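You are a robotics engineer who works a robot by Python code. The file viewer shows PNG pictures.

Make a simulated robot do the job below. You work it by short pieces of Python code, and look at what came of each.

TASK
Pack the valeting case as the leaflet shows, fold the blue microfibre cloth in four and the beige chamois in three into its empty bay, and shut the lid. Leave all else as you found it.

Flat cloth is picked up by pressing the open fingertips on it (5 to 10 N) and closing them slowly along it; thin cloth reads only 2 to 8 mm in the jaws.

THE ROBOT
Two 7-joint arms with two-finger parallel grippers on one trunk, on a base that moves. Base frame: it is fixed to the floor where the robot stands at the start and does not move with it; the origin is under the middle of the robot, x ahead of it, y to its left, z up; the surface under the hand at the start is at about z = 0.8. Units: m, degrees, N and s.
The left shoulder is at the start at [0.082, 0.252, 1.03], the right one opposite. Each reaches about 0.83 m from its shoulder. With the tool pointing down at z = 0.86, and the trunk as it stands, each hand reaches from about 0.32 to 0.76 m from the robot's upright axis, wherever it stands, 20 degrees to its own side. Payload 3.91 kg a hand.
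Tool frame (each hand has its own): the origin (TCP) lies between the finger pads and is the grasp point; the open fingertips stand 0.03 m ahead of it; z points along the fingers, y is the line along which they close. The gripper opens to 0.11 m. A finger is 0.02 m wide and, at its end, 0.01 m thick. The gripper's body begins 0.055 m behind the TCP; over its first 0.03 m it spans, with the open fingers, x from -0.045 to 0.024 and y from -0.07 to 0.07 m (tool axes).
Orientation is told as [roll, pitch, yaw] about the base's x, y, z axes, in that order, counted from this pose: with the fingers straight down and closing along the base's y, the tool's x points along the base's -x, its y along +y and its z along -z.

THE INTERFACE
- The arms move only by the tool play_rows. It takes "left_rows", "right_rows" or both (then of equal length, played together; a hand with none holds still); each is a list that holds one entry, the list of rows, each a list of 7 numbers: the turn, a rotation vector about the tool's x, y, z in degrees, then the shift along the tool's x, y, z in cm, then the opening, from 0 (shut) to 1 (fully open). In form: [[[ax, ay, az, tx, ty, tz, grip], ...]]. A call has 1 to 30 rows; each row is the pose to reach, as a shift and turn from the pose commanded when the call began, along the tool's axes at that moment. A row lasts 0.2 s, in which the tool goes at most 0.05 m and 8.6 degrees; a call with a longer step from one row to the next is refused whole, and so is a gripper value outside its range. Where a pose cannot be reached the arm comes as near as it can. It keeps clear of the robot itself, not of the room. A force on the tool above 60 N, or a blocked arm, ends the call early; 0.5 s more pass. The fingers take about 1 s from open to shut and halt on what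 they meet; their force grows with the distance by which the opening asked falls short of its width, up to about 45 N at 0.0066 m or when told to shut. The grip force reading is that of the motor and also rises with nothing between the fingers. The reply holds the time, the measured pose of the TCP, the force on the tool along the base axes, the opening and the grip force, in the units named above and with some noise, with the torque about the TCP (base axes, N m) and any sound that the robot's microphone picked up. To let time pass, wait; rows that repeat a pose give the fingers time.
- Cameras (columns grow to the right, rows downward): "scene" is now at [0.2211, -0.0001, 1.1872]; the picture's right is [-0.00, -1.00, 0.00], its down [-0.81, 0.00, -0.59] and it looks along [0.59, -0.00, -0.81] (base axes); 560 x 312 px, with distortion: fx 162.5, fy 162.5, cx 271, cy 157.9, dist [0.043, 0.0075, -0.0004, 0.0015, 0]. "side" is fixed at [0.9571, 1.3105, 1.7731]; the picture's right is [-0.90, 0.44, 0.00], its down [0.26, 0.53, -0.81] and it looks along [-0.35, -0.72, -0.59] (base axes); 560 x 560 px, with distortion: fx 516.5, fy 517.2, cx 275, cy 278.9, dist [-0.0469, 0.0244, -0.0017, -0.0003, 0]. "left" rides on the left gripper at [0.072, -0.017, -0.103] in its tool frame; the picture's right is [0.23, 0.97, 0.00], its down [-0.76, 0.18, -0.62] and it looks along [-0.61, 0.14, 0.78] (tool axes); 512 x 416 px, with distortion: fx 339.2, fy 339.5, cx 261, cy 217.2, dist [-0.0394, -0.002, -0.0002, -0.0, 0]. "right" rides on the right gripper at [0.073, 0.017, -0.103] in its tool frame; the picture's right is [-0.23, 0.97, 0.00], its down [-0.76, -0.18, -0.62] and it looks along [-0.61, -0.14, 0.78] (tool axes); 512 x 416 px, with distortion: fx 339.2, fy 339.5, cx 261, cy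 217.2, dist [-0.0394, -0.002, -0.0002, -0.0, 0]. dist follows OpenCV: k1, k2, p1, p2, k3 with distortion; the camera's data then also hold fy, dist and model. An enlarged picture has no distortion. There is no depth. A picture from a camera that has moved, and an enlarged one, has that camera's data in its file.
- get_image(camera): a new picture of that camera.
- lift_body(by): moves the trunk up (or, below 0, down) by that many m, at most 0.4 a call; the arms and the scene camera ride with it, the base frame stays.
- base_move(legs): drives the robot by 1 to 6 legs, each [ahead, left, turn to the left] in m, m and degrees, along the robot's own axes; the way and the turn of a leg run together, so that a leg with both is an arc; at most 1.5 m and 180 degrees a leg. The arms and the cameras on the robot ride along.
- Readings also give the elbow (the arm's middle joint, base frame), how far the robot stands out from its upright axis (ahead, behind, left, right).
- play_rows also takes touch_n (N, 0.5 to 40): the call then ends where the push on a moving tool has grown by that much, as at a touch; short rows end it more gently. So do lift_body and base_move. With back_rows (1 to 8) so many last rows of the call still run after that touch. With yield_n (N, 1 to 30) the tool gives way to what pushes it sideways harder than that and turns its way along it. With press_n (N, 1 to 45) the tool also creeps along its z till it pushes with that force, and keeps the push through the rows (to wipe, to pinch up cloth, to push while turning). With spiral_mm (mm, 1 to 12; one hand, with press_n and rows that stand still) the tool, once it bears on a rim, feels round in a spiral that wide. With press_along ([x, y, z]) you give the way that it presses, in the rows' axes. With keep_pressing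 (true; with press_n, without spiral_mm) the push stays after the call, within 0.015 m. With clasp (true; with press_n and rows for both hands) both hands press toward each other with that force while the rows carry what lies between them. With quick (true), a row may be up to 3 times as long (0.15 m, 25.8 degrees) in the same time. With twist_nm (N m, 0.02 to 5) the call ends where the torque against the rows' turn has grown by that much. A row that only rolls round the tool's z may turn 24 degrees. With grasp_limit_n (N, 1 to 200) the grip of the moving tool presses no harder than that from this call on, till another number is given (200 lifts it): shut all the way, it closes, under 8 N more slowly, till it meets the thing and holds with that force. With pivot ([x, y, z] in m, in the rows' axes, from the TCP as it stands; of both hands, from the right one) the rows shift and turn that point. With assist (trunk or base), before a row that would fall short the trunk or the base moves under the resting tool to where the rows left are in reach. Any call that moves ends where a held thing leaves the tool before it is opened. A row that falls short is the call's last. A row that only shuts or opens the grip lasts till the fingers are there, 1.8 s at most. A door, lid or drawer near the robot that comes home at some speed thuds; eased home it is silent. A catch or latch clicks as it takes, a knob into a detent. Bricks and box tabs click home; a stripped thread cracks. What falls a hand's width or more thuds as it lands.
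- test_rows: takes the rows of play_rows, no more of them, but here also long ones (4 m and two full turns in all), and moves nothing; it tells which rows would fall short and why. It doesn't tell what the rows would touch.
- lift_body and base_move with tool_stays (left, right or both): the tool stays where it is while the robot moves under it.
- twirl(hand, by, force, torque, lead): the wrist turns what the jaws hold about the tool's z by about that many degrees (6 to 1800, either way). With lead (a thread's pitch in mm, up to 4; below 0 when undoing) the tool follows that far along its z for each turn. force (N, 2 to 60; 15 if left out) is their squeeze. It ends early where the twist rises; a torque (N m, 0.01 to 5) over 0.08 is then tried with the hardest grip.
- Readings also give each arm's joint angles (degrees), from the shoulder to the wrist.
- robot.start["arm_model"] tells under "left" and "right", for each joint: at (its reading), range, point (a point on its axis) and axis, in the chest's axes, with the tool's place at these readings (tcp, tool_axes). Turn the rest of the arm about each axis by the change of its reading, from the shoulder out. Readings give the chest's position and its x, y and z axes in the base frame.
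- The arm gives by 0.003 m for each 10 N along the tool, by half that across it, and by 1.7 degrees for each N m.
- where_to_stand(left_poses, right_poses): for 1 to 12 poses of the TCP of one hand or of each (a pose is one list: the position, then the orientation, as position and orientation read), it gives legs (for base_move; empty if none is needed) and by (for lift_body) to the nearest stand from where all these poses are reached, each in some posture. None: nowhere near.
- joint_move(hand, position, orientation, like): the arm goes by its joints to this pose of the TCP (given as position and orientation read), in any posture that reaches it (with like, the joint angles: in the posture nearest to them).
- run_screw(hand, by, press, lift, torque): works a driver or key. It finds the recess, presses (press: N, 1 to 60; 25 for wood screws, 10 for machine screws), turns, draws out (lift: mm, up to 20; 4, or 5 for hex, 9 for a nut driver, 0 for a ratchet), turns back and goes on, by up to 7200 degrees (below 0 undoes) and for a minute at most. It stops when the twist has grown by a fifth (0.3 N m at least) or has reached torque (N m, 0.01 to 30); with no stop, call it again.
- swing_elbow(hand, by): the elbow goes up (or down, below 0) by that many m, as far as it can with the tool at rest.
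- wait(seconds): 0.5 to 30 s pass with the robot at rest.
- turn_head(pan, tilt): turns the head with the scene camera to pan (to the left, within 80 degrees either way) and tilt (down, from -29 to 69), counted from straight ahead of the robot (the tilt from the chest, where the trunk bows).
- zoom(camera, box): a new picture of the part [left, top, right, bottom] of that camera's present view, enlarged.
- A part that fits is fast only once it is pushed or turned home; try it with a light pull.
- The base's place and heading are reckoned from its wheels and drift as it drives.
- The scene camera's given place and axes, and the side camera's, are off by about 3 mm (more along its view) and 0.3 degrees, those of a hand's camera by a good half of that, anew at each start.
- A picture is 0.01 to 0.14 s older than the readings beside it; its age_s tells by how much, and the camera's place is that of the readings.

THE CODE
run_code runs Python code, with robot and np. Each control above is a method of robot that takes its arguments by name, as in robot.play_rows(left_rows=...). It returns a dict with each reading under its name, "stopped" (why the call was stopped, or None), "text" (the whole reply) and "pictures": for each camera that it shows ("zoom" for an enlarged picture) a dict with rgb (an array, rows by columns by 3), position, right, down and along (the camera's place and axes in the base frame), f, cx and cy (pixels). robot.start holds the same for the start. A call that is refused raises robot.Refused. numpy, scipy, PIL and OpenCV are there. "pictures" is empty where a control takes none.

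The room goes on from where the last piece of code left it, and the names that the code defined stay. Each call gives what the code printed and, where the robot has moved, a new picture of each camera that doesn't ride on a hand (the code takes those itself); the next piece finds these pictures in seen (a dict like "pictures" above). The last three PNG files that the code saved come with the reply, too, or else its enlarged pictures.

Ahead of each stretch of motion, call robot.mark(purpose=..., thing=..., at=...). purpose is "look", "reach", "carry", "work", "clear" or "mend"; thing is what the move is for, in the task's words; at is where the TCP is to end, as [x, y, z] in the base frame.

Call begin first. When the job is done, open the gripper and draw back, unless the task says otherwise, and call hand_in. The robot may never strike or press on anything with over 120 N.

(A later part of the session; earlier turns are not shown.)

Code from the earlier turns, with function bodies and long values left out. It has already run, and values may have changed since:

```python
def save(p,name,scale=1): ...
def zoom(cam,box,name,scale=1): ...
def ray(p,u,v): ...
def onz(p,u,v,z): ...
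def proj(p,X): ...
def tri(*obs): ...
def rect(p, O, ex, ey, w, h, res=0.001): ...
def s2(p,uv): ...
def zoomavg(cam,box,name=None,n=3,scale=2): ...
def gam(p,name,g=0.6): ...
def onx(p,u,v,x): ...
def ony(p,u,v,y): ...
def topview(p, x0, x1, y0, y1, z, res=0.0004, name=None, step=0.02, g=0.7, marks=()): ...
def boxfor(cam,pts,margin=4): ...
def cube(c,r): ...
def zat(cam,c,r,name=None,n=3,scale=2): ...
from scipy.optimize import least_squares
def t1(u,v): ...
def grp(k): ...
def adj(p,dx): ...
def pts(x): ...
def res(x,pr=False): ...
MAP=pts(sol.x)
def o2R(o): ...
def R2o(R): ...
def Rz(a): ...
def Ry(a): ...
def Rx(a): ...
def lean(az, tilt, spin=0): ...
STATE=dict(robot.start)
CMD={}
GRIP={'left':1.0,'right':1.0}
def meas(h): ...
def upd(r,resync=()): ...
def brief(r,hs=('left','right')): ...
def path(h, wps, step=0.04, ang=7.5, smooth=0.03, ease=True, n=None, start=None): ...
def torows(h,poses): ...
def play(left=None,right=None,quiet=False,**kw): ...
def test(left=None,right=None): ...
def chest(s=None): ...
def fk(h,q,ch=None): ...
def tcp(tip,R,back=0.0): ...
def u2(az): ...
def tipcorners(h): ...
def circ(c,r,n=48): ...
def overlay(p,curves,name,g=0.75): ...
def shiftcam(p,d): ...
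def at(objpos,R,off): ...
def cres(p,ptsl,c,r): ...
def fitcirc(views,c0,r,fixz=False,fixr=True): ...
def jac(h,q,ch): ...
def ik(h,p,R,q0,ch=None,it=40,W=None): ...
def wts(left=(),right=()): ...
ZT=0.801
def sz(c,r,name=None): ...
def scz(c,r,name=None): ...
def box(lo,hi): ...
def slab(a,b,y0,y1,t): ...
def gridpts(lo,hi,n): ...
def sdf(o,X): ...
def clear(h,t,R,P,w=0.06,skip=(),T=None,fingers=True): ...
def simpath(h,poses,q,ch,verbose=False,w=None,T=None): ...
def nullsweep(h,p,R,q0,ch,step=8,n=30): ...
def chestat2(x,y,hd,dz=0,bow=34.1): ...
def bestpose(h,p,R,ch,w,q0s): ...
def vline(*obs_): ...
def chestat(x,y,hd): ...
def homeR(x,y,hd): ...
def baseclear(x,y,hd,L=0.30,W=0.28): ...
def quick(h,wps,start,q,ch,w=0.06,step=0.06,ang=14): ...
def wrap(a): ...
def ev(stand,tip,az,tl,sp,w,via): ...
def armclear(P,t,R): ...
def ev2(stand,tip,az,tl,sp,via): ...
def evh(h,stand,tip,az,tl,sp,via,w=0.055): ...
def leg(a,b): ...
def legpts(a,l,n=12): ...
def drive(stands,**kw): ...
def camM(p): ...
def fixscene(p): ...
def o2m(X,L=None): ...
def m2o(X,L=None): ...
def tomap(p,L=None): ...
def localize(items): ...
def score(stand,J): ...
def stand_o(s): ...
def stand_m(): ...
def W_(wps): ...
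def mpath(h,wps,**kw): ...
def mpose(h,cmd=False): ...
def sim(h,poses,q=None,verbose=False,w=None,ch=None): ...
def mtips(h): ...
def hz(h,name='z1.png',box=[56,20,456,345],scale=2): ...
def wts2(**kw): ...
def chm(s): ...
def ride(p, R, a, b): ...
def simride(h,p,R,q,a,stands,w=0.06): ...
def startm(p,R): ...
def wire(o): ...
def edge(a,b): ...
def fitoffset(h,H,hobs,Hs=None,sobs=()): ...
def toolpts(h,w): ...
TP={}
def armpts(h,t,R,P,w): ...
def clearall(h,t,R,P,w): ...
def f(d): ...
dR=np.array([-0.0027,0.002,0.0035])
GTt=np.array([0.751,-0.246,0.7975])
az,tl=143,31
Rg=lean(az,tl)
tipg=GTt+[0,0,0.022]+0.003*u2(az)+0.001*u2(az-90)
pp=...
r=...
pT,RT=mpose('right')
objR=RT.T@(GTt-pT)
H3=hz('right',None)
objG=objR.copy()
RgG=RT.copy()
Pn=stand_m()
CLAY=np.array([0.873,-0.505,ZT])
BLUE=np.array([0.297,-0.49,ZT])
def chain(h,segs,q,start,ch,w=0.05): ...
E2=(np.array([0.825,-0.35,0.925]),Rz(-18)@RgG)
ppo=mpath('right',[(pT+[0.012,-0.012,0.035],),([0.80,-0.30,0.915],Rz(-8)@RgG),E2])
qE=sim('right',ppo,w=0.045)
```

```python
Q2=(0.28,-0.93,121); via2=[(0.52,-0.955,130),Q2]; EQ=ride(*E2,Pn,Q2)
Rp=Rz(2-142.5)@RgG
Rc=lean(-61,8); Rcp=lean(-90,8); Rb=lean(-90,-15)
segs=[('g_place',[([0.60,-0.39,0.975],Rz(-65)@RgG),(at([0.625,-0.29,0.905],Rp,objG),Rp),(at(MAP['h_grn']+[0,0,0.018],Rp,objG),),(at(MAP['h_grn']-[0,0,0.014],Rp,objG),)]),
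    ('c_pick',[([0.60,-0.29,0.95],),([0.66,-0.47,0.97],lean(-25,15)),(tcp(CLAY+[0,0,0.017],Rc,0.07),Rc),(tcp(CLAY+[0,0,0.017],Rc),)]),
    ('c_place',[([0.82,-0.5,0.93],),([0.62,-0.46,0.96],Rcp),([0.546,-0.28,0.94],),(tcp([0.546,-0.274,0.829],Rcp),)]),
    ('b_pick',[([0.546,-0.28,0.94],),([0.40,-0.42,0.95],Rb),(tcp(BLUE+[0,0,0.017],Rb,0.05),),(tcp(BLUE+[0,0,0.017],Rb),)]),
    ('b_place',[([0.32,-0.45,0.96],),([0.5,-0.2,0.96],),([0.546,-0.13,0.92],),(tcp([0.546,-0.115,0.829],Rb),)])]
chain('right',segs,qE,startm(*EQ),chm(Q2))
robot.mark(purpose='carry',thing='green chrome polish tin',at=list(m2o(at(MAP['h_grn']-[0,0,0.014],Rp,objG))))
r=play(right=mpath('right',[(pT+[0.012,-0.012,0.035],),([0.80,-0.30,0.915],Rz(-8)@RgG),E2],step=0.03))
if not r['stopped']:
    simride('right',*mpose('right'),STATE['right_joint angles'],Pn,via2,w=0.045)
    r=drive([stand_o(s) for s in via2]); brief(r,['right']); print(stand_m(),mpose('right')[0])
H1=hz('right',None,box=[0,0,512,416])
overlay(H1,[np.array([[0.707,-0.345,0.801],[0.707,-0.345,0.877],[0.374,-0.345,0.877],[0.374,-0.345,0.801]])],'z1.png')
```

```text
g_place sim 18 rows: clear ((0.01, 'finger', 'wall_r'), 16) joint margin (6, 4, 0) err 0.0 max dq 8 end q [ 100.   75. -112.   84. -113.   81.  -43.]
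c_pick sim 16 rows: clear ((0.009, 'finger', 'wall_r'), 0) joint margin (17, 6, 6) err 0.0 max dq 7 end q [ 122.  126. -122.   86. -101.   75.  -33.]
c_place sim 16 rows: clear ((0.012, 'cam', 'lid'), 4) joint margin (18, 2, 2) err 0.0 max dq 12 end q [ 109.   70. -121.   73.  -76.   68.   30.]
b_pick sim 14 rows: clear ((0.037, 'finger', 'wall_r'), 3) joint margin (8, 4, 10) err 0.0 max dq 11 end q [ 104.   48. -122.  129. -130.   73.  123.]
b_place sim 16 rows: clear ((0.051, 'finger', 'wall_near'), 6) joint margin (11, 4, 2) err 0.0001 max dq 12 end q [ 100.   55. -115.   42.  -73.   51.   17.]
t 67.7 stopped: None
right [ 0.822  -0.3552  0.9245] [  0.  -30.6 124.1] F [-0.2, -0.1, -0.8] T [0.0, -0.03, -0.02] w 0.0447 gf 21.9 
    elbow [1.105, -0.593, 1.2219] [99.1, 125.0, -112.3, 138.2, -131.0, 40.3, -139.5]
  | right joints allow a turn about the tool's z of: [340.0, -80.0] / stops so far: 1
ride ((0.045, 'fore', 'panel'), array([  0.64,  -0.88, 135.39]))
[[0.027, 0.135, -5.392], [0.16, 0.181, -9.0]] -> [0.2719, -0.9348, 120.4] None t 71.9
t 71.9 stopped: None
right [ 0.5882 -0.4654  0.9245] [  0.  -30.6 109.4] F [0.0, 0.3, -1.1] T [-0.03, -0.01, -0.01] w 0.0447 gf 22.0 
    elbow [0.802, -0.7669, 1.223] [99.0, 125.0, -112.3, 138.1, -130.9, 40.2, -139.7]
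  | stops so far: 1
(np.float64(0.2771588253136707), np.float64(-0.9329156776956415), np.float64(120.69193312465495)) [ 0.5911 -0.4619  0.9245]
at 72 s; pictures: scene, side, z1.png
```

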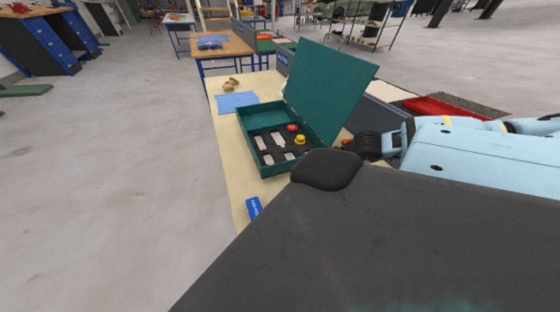

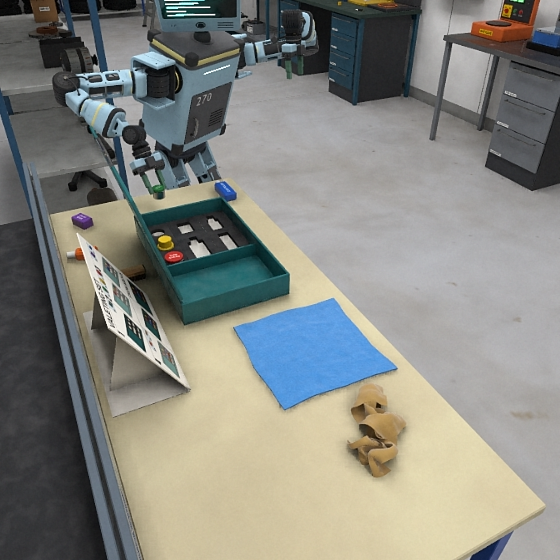

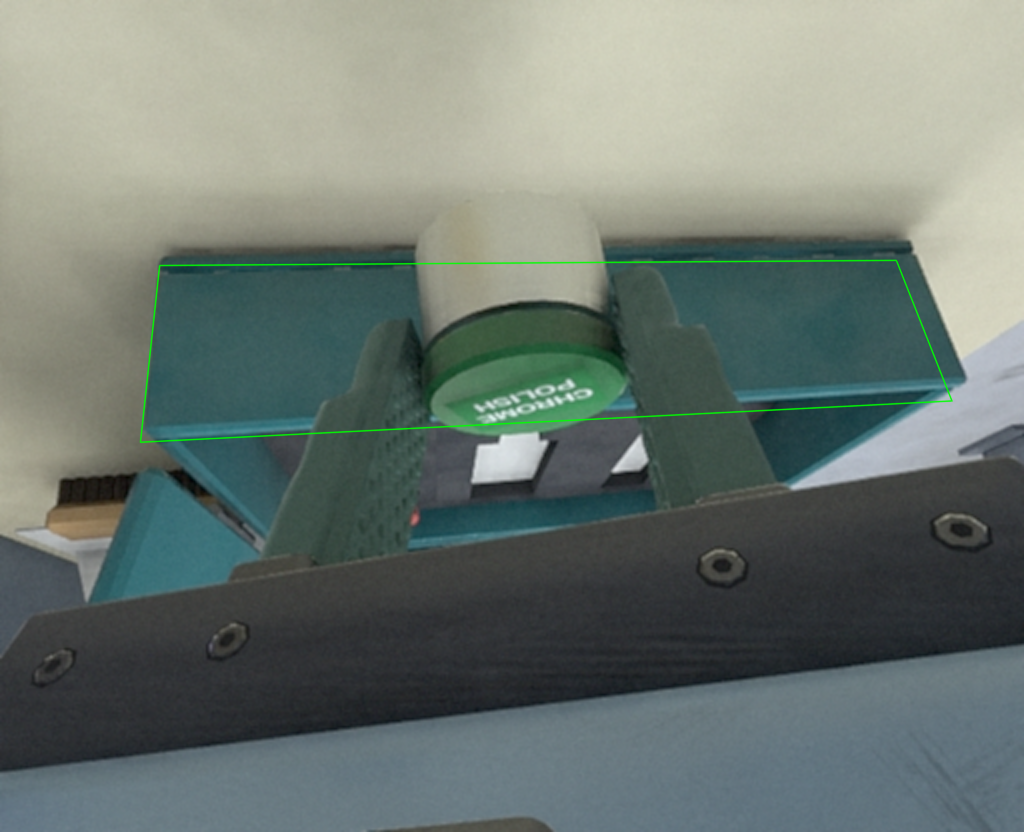

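```python
dR=fitoffset('right',H1,[(np.array([0.707,-0.345,0.801]),(161,257)),(np.array([0.374,-0.345,0.801]),(912,241)),(np.array([0.374,-0.345,0.877]),(965,381)),(np.array([0.707,-0.345,0.877]),(143,429))])
dR=0.5*dR+0.5*np.array([-0.001,0.004,0.001]); print(dR)
hov=at(MAP['h_grn']-dR+[0,0.002,0.02],Rp,objG)
pp=mpath('right',[([0.595,-0.41,0.975],Rz(-60)@RgG),(at([0.615,-0.30,0.912],Rz(15)@Rp,objG),Rz(15)@Rp),(at([0.637,-0.28,0.885],Rp,objG),Rp),(hov,)])
q=sim('right',pp,w=0.045); test(right=pp)
r=play(right=pp)
H5=hz('right',None); pT,RT=mpose('right'); ob=pT+RT@objG; print(ob)
overlay(H5,[circ(ob,0.0226),circ(MAP['h_grn']-dR,0.0247)],'z1.png')
H7=sz([0.646,-0.284,0.85],0.04); overlay(H7,[circ(ob+dR,0.0226),circ(MAP['h_grn'],0.0247)],'z2.png')
```

```text
true - told [0.0032 0.007  0.003 ] res [ 0.0003 -0.0037 -0.0012  0.0022  0.001   0.0027 -0.0001 -0.0011  0.0002  0.0004  0.0001]
[0.0011 0.0055 0.002 ]
sim 17 rows: clear ((0.01, 'finger', 'wall_r'), 16) joint margin (5, 4, 1) err 0.0 max dq 8 end q [ 105.   77. -112.   88. -113.   85.  -44.]
17 rows: every row is in reach
t 75.7 stopped: None
right [ 0.6285 -0.291   0.8896] [ -0.1 -31.    1.9] F [0.3, 0.3, -1.2] T [-0.03, 0.02, -0.03] w 0.0447 gf 22.6 
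    elbow [0.691, -0.521, 1.186] [103.4, 77.0, -110.8, 87.8, -113.6, 85.6, -44.1]
  | right joints allow a turn about the tool's z of: [210.0, -130.0] / stops so far: 1
[ 0.6444 -0.2871  0.8435]
at 76 s; pictures: scene, side, z1.png, z2.png
```

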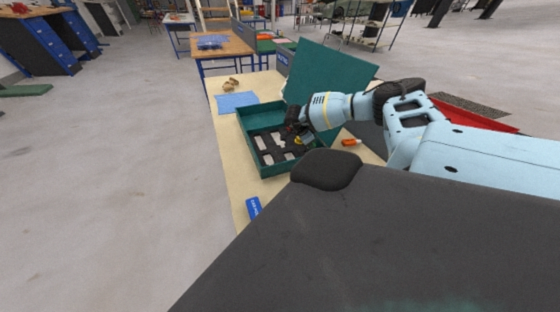

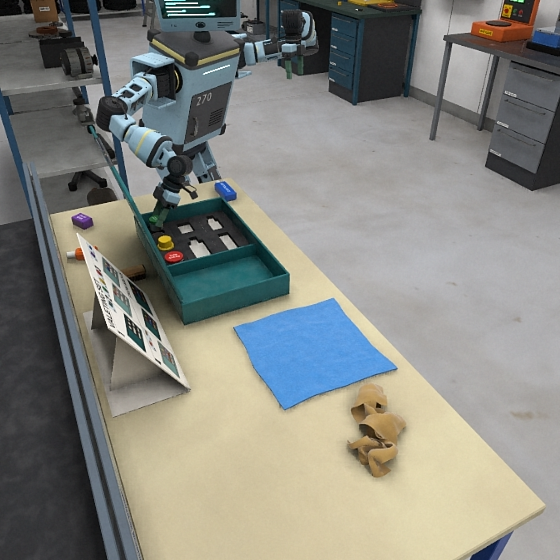

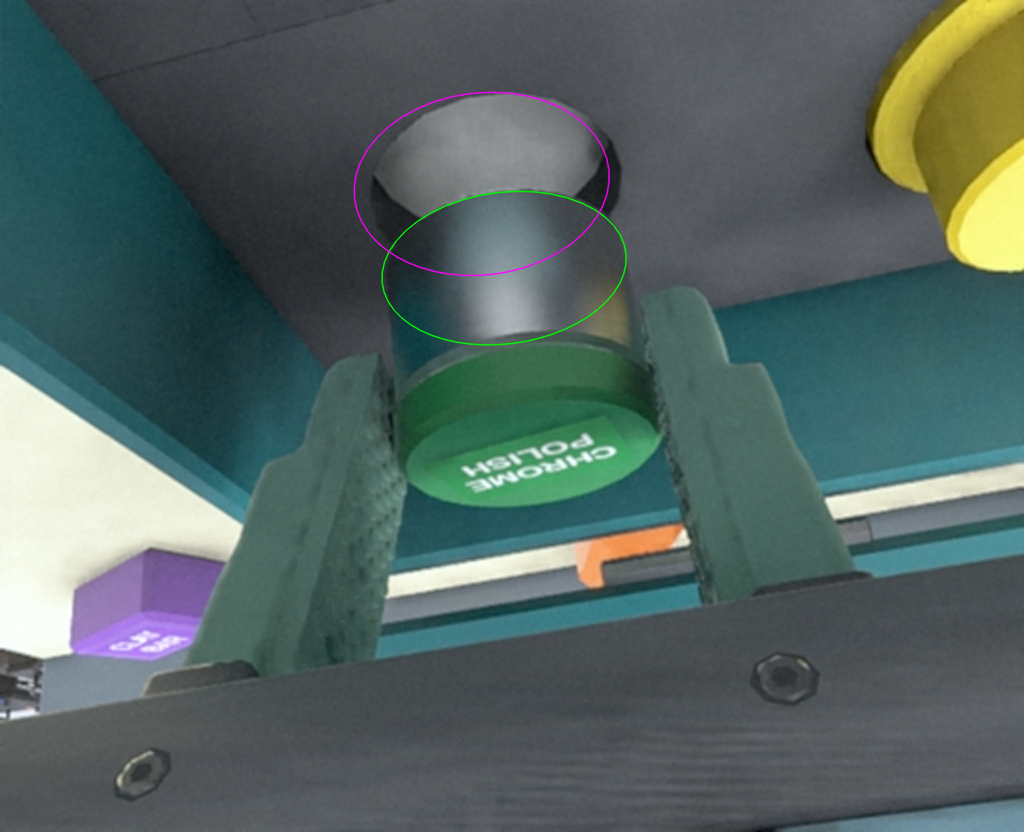

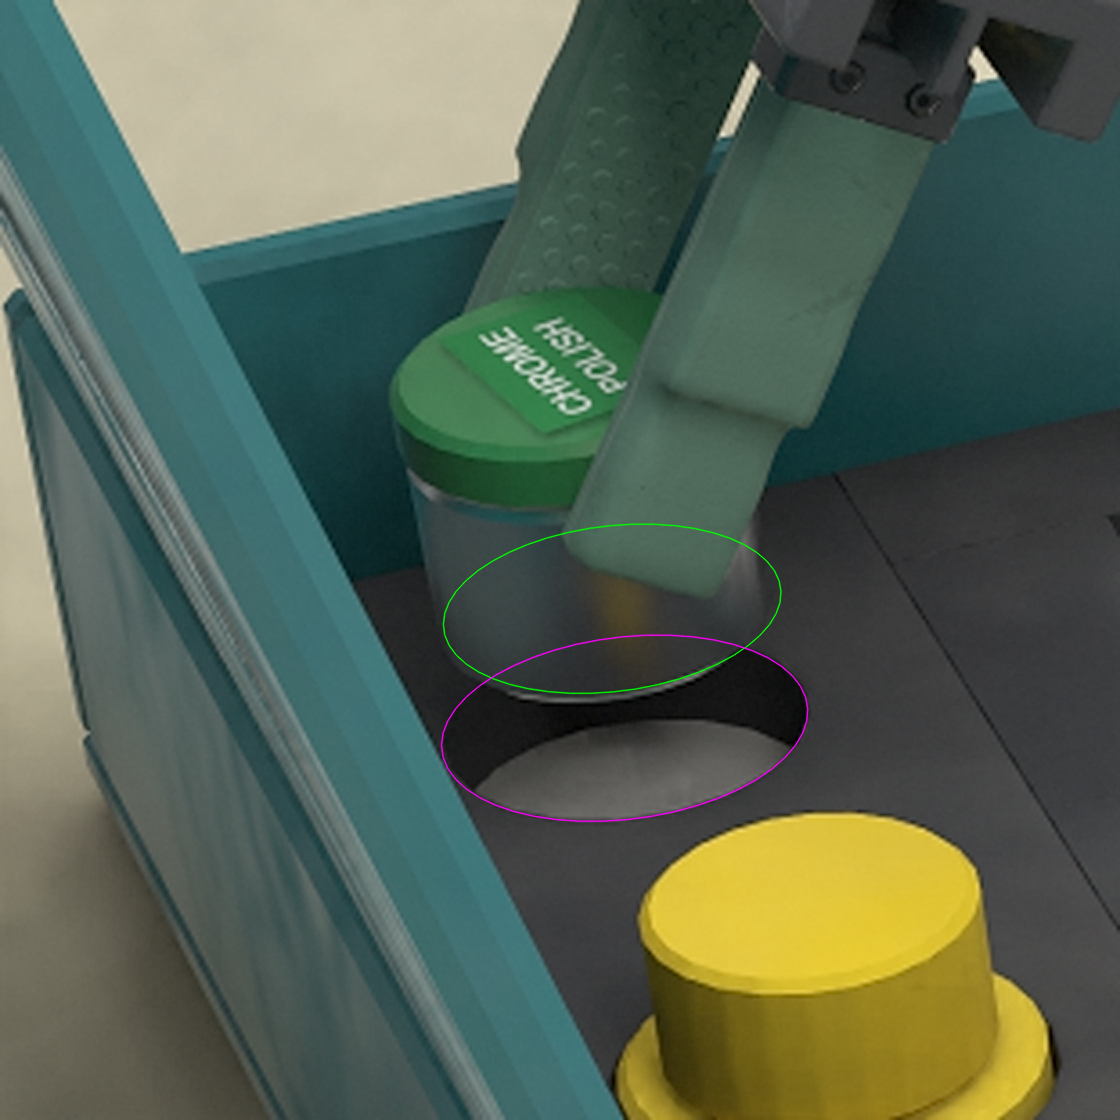

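```python
rim5=[(372,195),(380,155),(410,123),(450,102),(495,92),(545,97),(585,118),(612,142),(622,178),(612,215)]
tin5=[(420,218),(445,203),(480,192),(520,189),(560,194),(590,208)]
top5=[(405,470),(430,492),(480,505),(540,503),(600,486),(640,463),(661,435)]
tin7=[(445,655),(480,685),(520,699),(570,703),(630,697),(690,680),(740,650)]
top7=[(389,400),(400,360),(440,326),(490,301),(550,288),(620,287)]
def f(x):
    C=x[:3]; q=shiftcam(H5,x[3:6])
    r=cres(q,rim5,MAP['h_grn'],0.0245)+cres(q,tin5,C,0.0223)+cres(q,top5,C+[0,0,0.0375],0.0222)+cres(H7,tin7,C,0.0223)+cres(H7,top7,C+[0,0,0.0368],0.0226)
    return np.r_[r,0.3*(C-x[3:6]-ob)]
s=least_squares(f,np.r_[ob+dR,dR]); print(s.x,np.round(s.fun,4)); print('move',MAP['h_grn']-s.x[:3])
```

```text
[ 0.6467 -0.2842  0.8436  0.001   0.0026  0.0016] [-0.0004 -0.     -0.0001 -0.0001  0.     -0.0003 -0.001  -0.0004 -0.0002  0.0004  0.0004  0.0006  0.0006  0.0003  0.0002 -0.0003 -0.0007 -0.0007  0.0004
  0.0007 -0.0003 -0.0004  0.0004 -0.0002  0.0007  0.0015  0.0017  0.0016  0.0014  0.0009  0.0005  0.0006  0.0009  0.0021  0.0023  0.002   0.0004  0.0001
 -0.0004]
move [-0.0008  0.0003 -0.0181]
at 76 s; pictures: none, as the robot has not moved
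```

```python
p0=mpose('right',True)[0]; d=np.array([-0.0006,0.0003,0])
r=play(right=mpath('right',[(p0+d+[0,0,-0.008],),(p0+d+[0,0,-0.036],)],step=0.005,smooth=0,ease=False),touch_n=5)
print(mpose('right')[0]-p0)
H7=sz([0.646,-0.284,0.84],0.045,'z2.png')
Kc=sz([0.873,-0.505,0.82],0.04,'z3.png')
```

```text
t 77.9 stopped: stopped in row 8 (right hand): the force on the tool changed by as much as was asked; the commanded pose now lies on the row's line, as far along as the tool got
right [ 0.6279 -0.2912  0.8595] [ -0.1 -31.1   2. ] F [0.3, 0.6, -0.1] T [-0.07, 0.0, -0.03] w 0.0447 gf 22.1 
    elbow [0.682, -0.5141, 1.1771] [99.5, 74.7, -111.4, 84.9, -113.6, 81.4, -42.7]
  | right joints allow a turn about the tool's z of: [210.0, -130.0] / stops so far: 1 / stopped in row 8 (right hand): the force on the tool changed by as much as was asked; the commanded pose now lies on the row's line, as far along as the tool got
[-0.0011  0.0001 -0.0301]
at 78 s; pictures: scene, side, z2.png, z3.png
```

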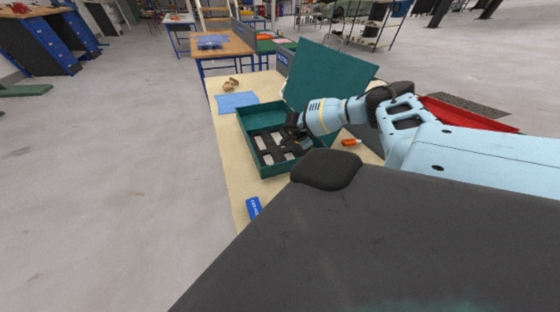

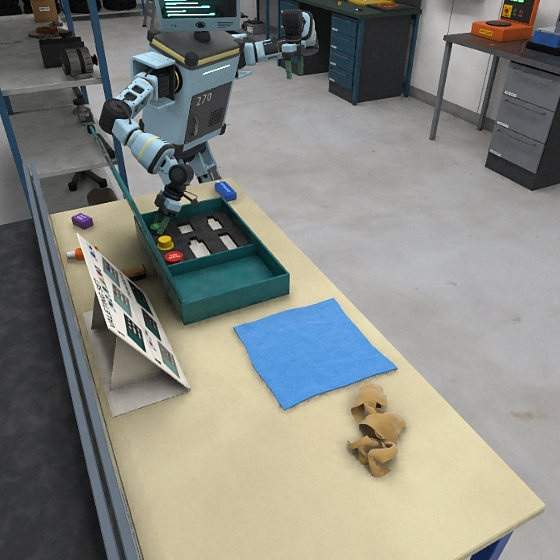

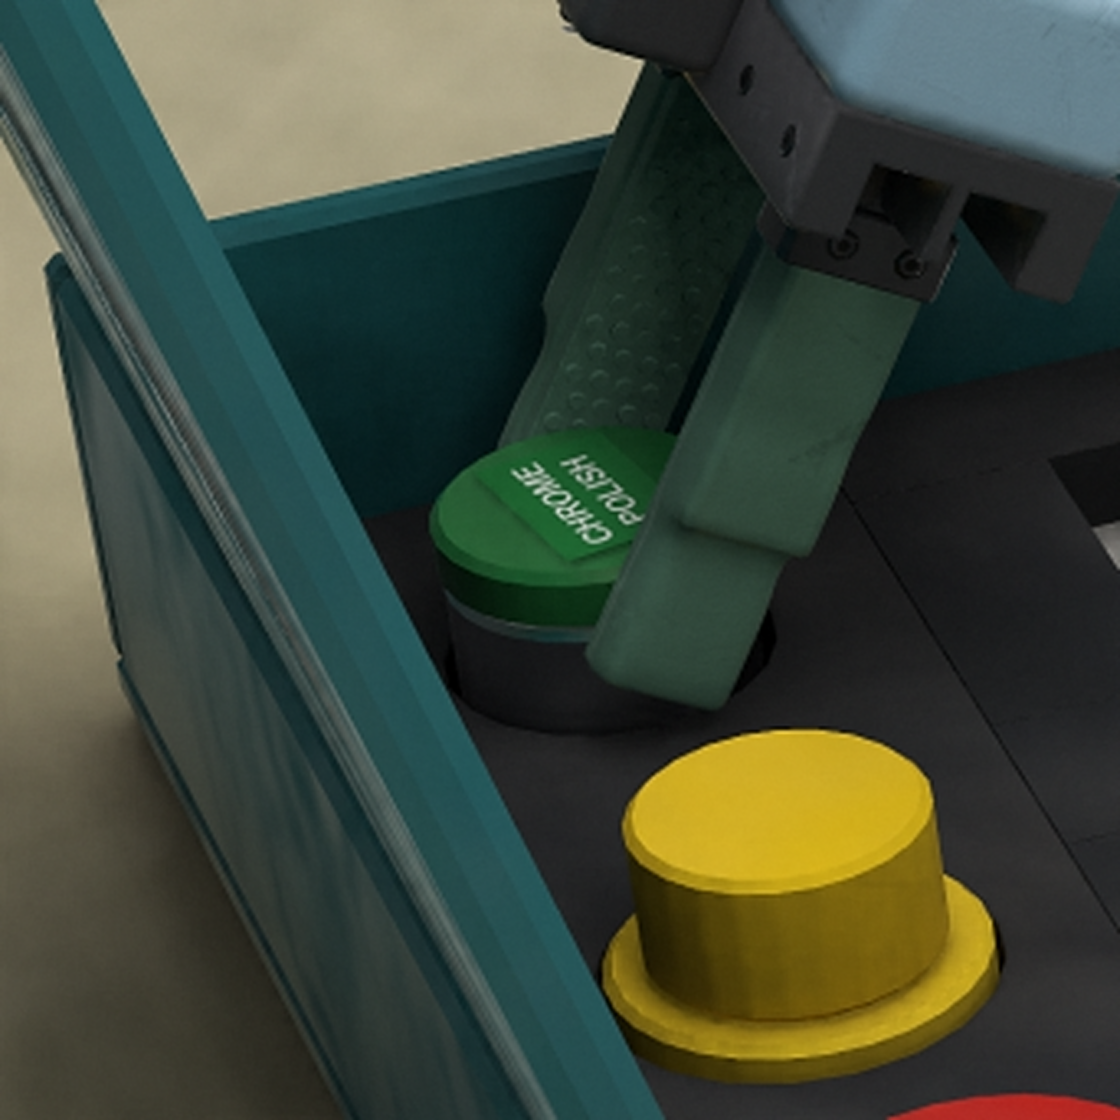

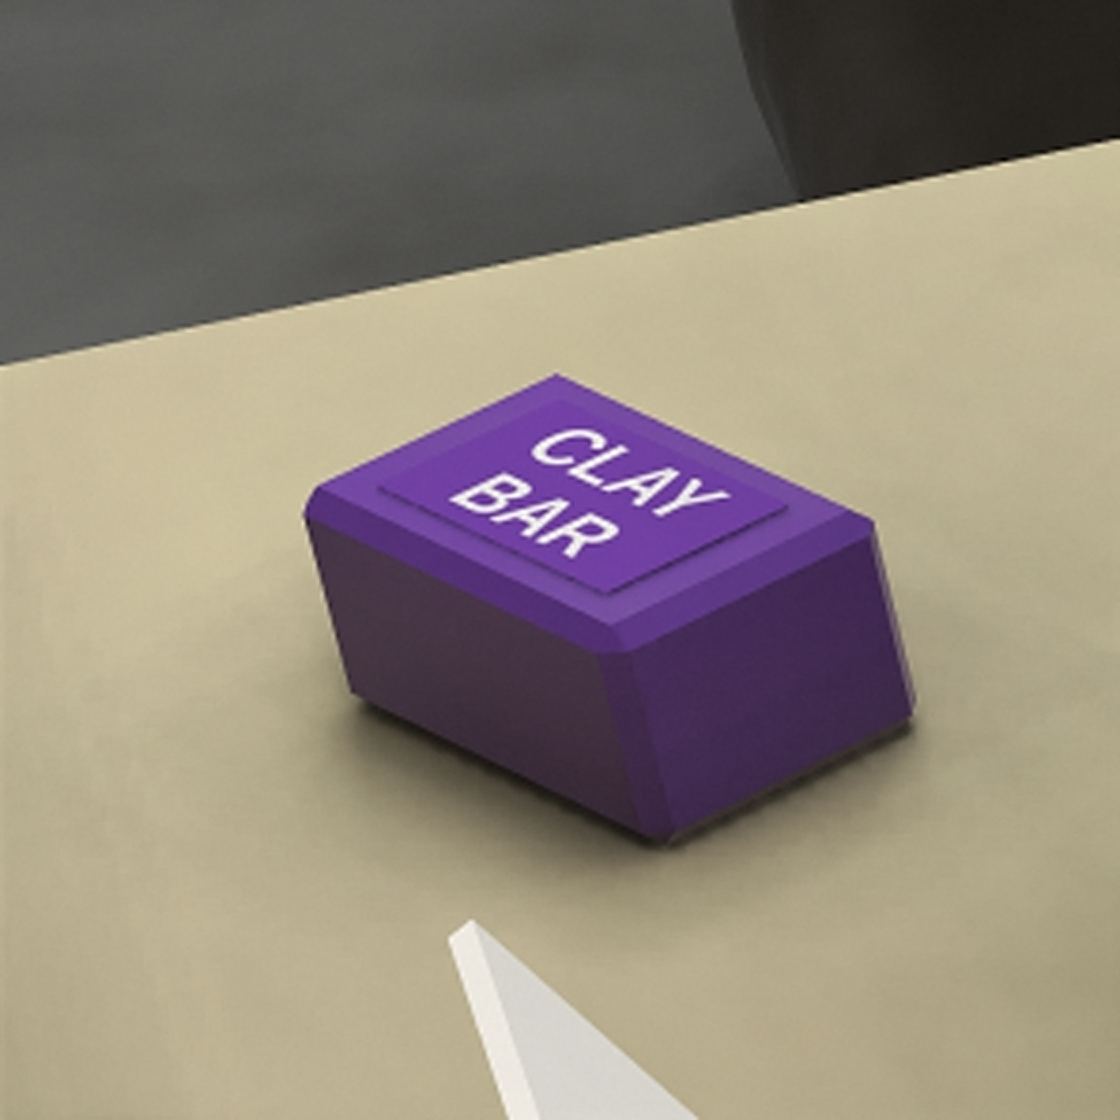

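```python
cc=np.array([onz(Kc,u,v,0.831) for u,v in((557,374),(320,486),(610,624),(866,516))]); print(cc)
CLAY=cc.mean(0); CLAY[2]=ZT; e=(cc[2]-cc[1]+cc[3]-cc[0])/2; e2=(cc[1]-cc[0]+cc[2]-cc[3])/2; azc=np.degrees(np.arctan2(e[1],e[0])); print(CLAY,azc,np.degrees(np.arctan2(e2[1],e2[0]))+90,np.linalg.norm(e),np.linalg.norm(e2))
dR=np.array([0.0,0.003,0.002])
Rc=lean(azc-180,6); tipg=CLAY-dR+[0,0,0.0165]
p0,R_=mpose('right',True); GRIP['right']=0.49
pp=mpath('right',[(p0-0.05*R_[:,2]+[0,0.002,0.012],),([0.585,-0.32,0.965],),([0.62,-0.47,0.97],lean(-15,18),0.6),([0.76,-0.53,0.95],lean(-45,10)),(tcp(tipg,Rc,0.075),Rc,0.66),(tcp(tipg,Rc,0.05),)])
q=sim('right',pp); test(right=pp)
robot.mark(purpose='clear',thing='green chrome polish tin',at=list(pp[1][0]))
r=play(right=[(CMD['right'][0],CMD['right'][1],0.49)],quiet=True)
robot.mark(purpose='reach',thing='purple clay bar',at=list(m2o(tcp(tipg,Rc))))
r=play(right=pp)
H1=hz('right',None); overlay(H1,[cc-dR],'z1.png')
H7=sz([0.646,-0.2,0.84],0.09,'z2.png')
```

```text
[[ 0.8705 -0.5443  0.831 ]
 [ 0.9047 -0.526   0.831 ]
 [ 0.8753 -0.4697  0.831 ]
 [ 0.8391 -0.4847  0.831 ]]
[ 0.8724 -0.5062  0.801 ] 117.62451569592712 115.28981445596628 0.06544476466036506 0.03893437190563658
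sim 16 rows: clear ((0.006, 'finger', 'wall_r'), 0) joint margin (14, 6, 4) err 0.0 max dq 9 end q [ 120.  128. -112.   90. -101.   82.  -32.]
16 rows: every row is in reach
t 82.2 stopped: None
right [ 0.8657 -0.5068  0.8946] [ -0.3  -5.8 -62.4] F [0.2, 0.0, -0.1] T [0.0, 0.03, -0.01] w 0.0727 gf 0.0 
    elbow [0.7991, -0.7819, 1.16] [119.3, 128.3, -112.3, 90.1, -99.8, 81.2, -32.7]
  | right joints allow a turn about the tool's z of: [210.0, -140.0] / stops so far: 1
at 82 s; pictures: scene, side, z1.png, z2.png
```

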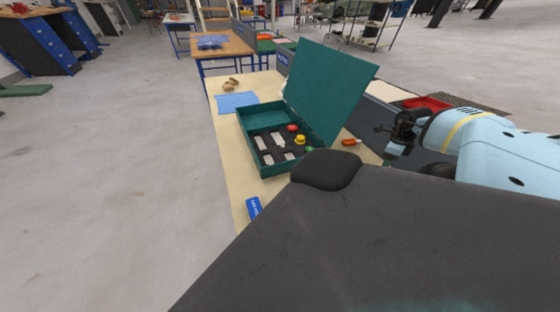

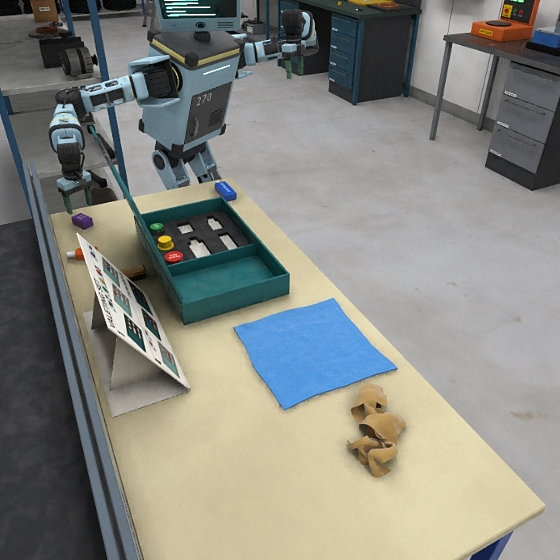

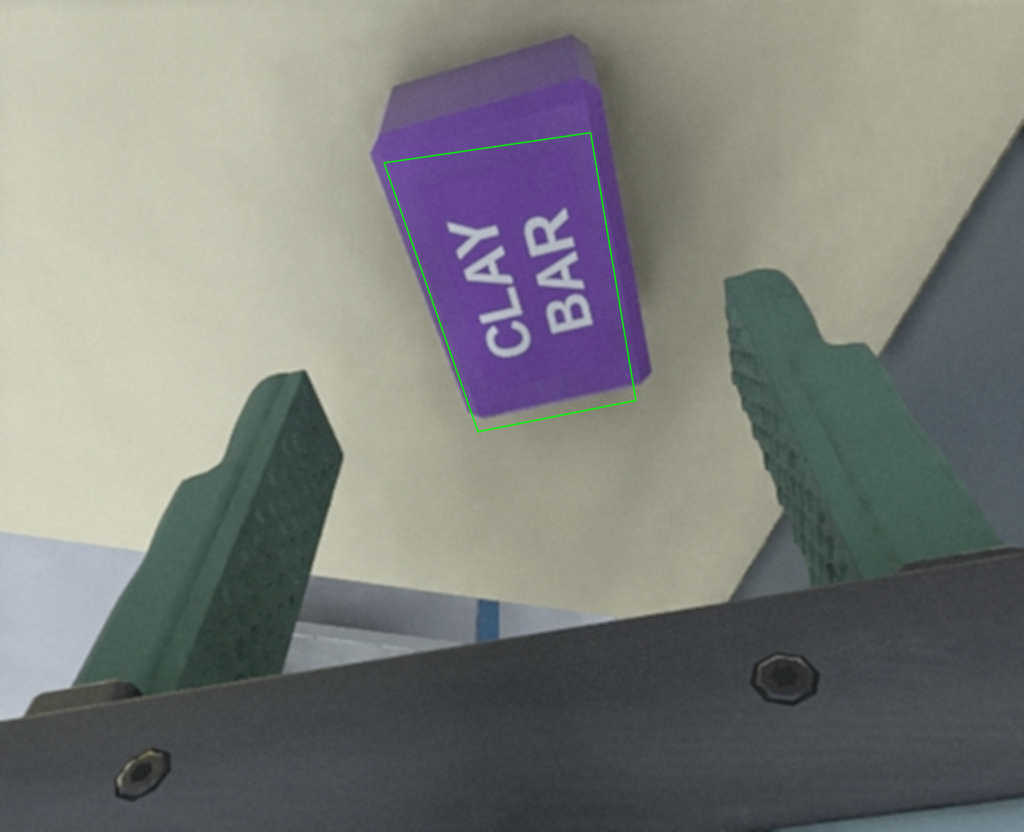

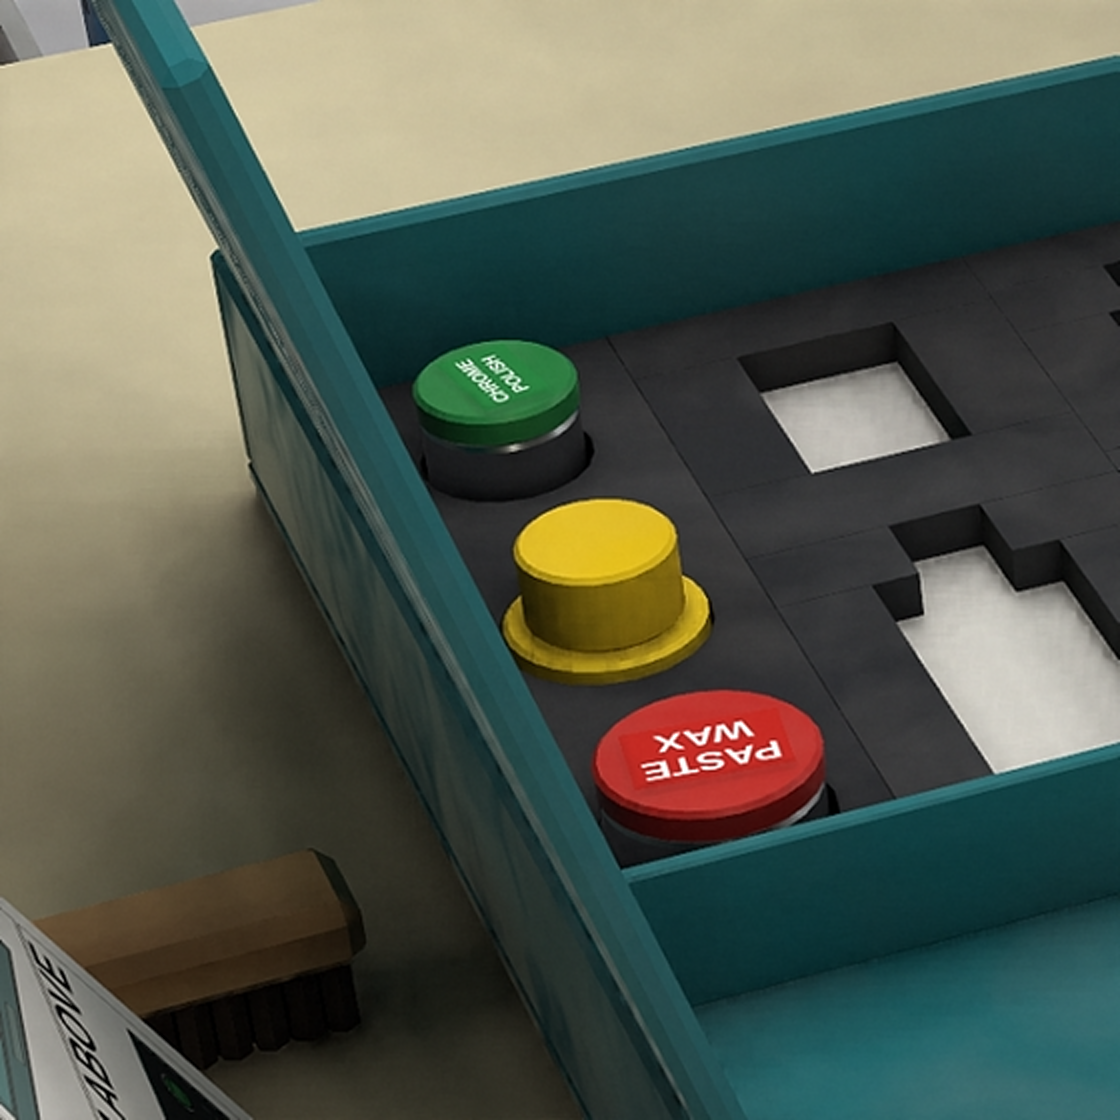

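```python
hc=[(483,418),(636,384),(587,101),(388,150)]
for z in(0.826,0.829,0.832):
    c2=np.array([onz(H1,u,v,z) for u,v in hc]); e=(c2[2]-c2[1]+c2[3]-c2[0])/2; e2=(c2[1]-c2[0]+c2[2]-c2[3])/2
    print(z,c2.mean(0),np.degrees(np.arctan2(e[1],e[0])),np.degrees(np.arctan2(e2[1],e2[0]))+90,np.linalg.norm(e),np.linalg.norm(e2))
c2=np.array([onz(H1,u,v,0.828) for u,v in hc]); CT=c2.mean(0); CT[2]=0.798; e=(c2[2]-c2[1]+c2[3]-c2[0])/2; azc=np.degrees(np.arctan2(e[1],e[0]))
Rc=lean(azc-180,6); tipg=CT+[0,0,0.0165]+0.0007*u2(azc-180)
pp=mpath('right',[(tcp(tipg,Rc),Rc,0.56)],step=0.02)
r=play(right=pp+[(pp[-1][0],pp[-1][1],0.0)],grasp_limit_n=14)
H3=hz('right',None); overlay(H3,[c2],'z1.png')
```

```text
0.826 [ 0.8722 -0.5067  0.826 ] 118.10614502212687 118.62516480903402 0.06632808624457136 0.038212188822834385
0.829 [ 0.8717 -0.5051  0.829 ] 118.1061450221269 118.62516480903408 0.0651061318783291 0.03750821025780303
0.832 [ 0.8712 -0.5035  0.832 ] 118.10614502212687 118.62516480903408 0.06388417751208685 0.036804231692771465
t 84.8 stopped: None
right [ 0.8684 -0.5082  0.8436] [ -0.4  -5.9 -62.3] F [0.0, -0.1, 0.0] T [-0.01, 0.01, -0.01] w 0.0449 gf 12.5 
    elbow [0.7959, -0.77, 1.145] [123.1, 126.5, -121.9, 85.5, -100.5, 74.3, -33.5]
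  | right joints allow a turn about the tool's z of: [220.0, -140.0] / stops so far: 1
at 85 s; pictures: scene, side, z1.png
```

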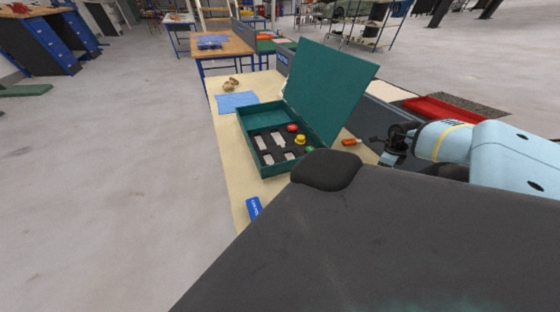

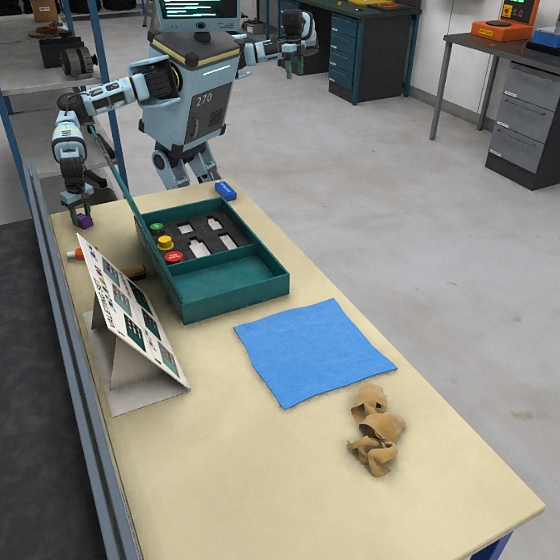

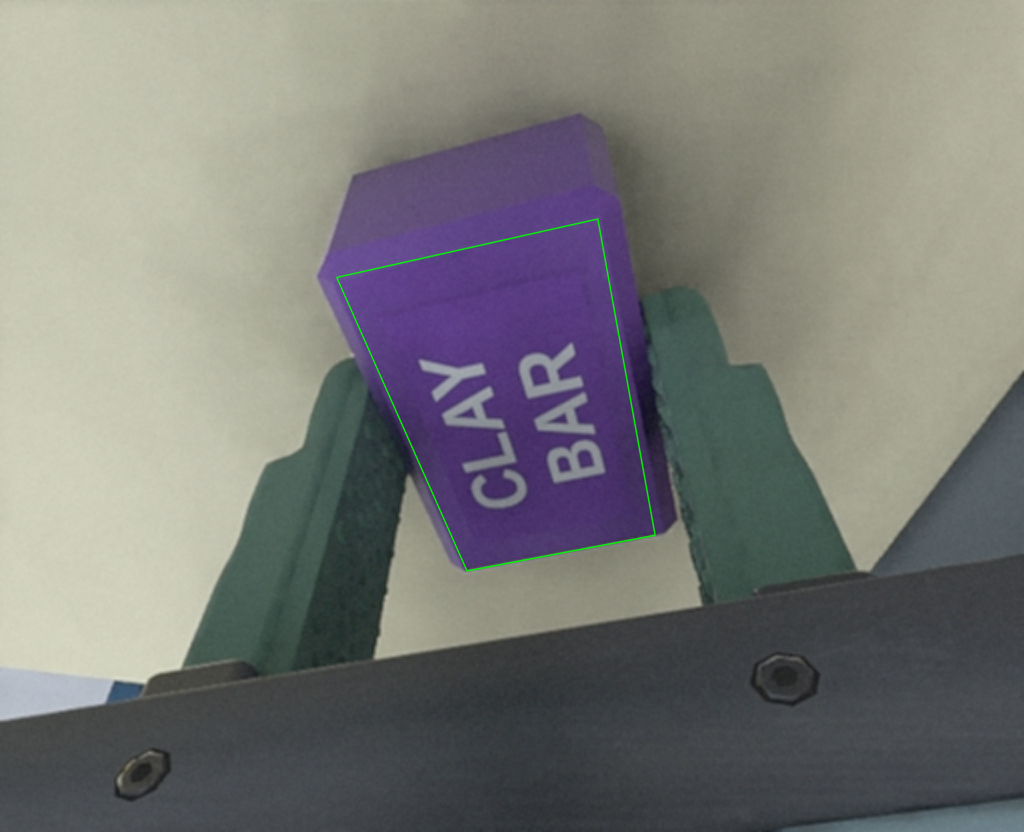

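```python
pT,RT=mpose('right'); objC=RT.T@(CT-pT); objC[1]=0; 
yaw_now=np.degrees(np.arctan2(RT[1,1],RT[0,1])); Rp=Rz(0-yaw_now)@RT; print(yaw_now,R2o(Rp))
PC=np.mean([MAP[k] for k in('clay_fl','clay_fr','clay_nl','clay_nr')],0); dR=np.array([0.001,0.003,0.002])
hov=at(PC-dR+[0,0,0.017],Rp,objC)
pp=mpath('right',[(pT+[-0.015,-0.008,0.06],),([0.72,-0.53,0.95],Rz(-15)@RT),([0.59,-0.46,0.965],Rp),([0.55,-0.31,0.955],),(hov+[0,0,0.03],),(hov,)])
q=sim('right',pp,w=0.045); test(right=pp)
robot.mark(purpose='carry',thing='purple clay bar',at=list(m2o(hov-[0,0,0.031])))
r=play(right=pp)
def rectpts(c,L,W,yaw=90): return np.array([np.array(c)+Rz(yaw)@[a*L/2,b*W/2,0] for a,b in((-1,-1),(1,-1),(1,1),(-1,1))])
H5=hz('right',None); pT,RT=mpose('right'); ob=pT+RT@objC; print(ob)
pk=np.array([MAP[k] for k in('clay_fl','clay_fr','clay_nr','clay_nl')])
overlay(H5,[rectpts(ob+[0,0,0.003],0.070,0.045),pk-dR],'z1.png')
H7=sz(PC+[0,0,0.02],0.045); overlay(H7,[rectpts(ob+dR+[0,0,0.003],0.070,0.045),pk],'z2.png')
H6=tomap(fixscene(zat('scene',m2o(PC+[0,0,0.02]),0.05))); overlay(H6,[rectpts(ob+dR+[0,0,0.003],0.070,0.045),pk],'z3.png')
```

```text
27.950815448987832 [ -0.4     -5.9    -89.9589]
sim 16 rows: clear ((0.042, 'finger', 'wall_r'), 13) joint margin (14, 2, 4) err 0.0 max dq 11 end q [ 113.   74. -119.   79.  -80.   71.   33.]
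16 rows: every row is in reach
t 88.6 stopped: None
right [ 0.5435 -0.2775  0.8864] [ -0.4  -5.8 -90.1] F [0.2, 0.0, -1.1] T [0.01, 0.03, -0.01] w 0.0449 gf 12.8 
    elbow [0.6771, -0.5081, 1.1991] [111.6, 73.7, -118.0, 78.8, -80.0, 70.3, 32.6]
  | right joints allow a turn about the tool's z of: [140.0, -200.0] / stops so far: 1
[ 0.5451 -0.2764  0.8408]
at 89 s; pictures: scene, side, z1.png, z2.png, z3.png
```

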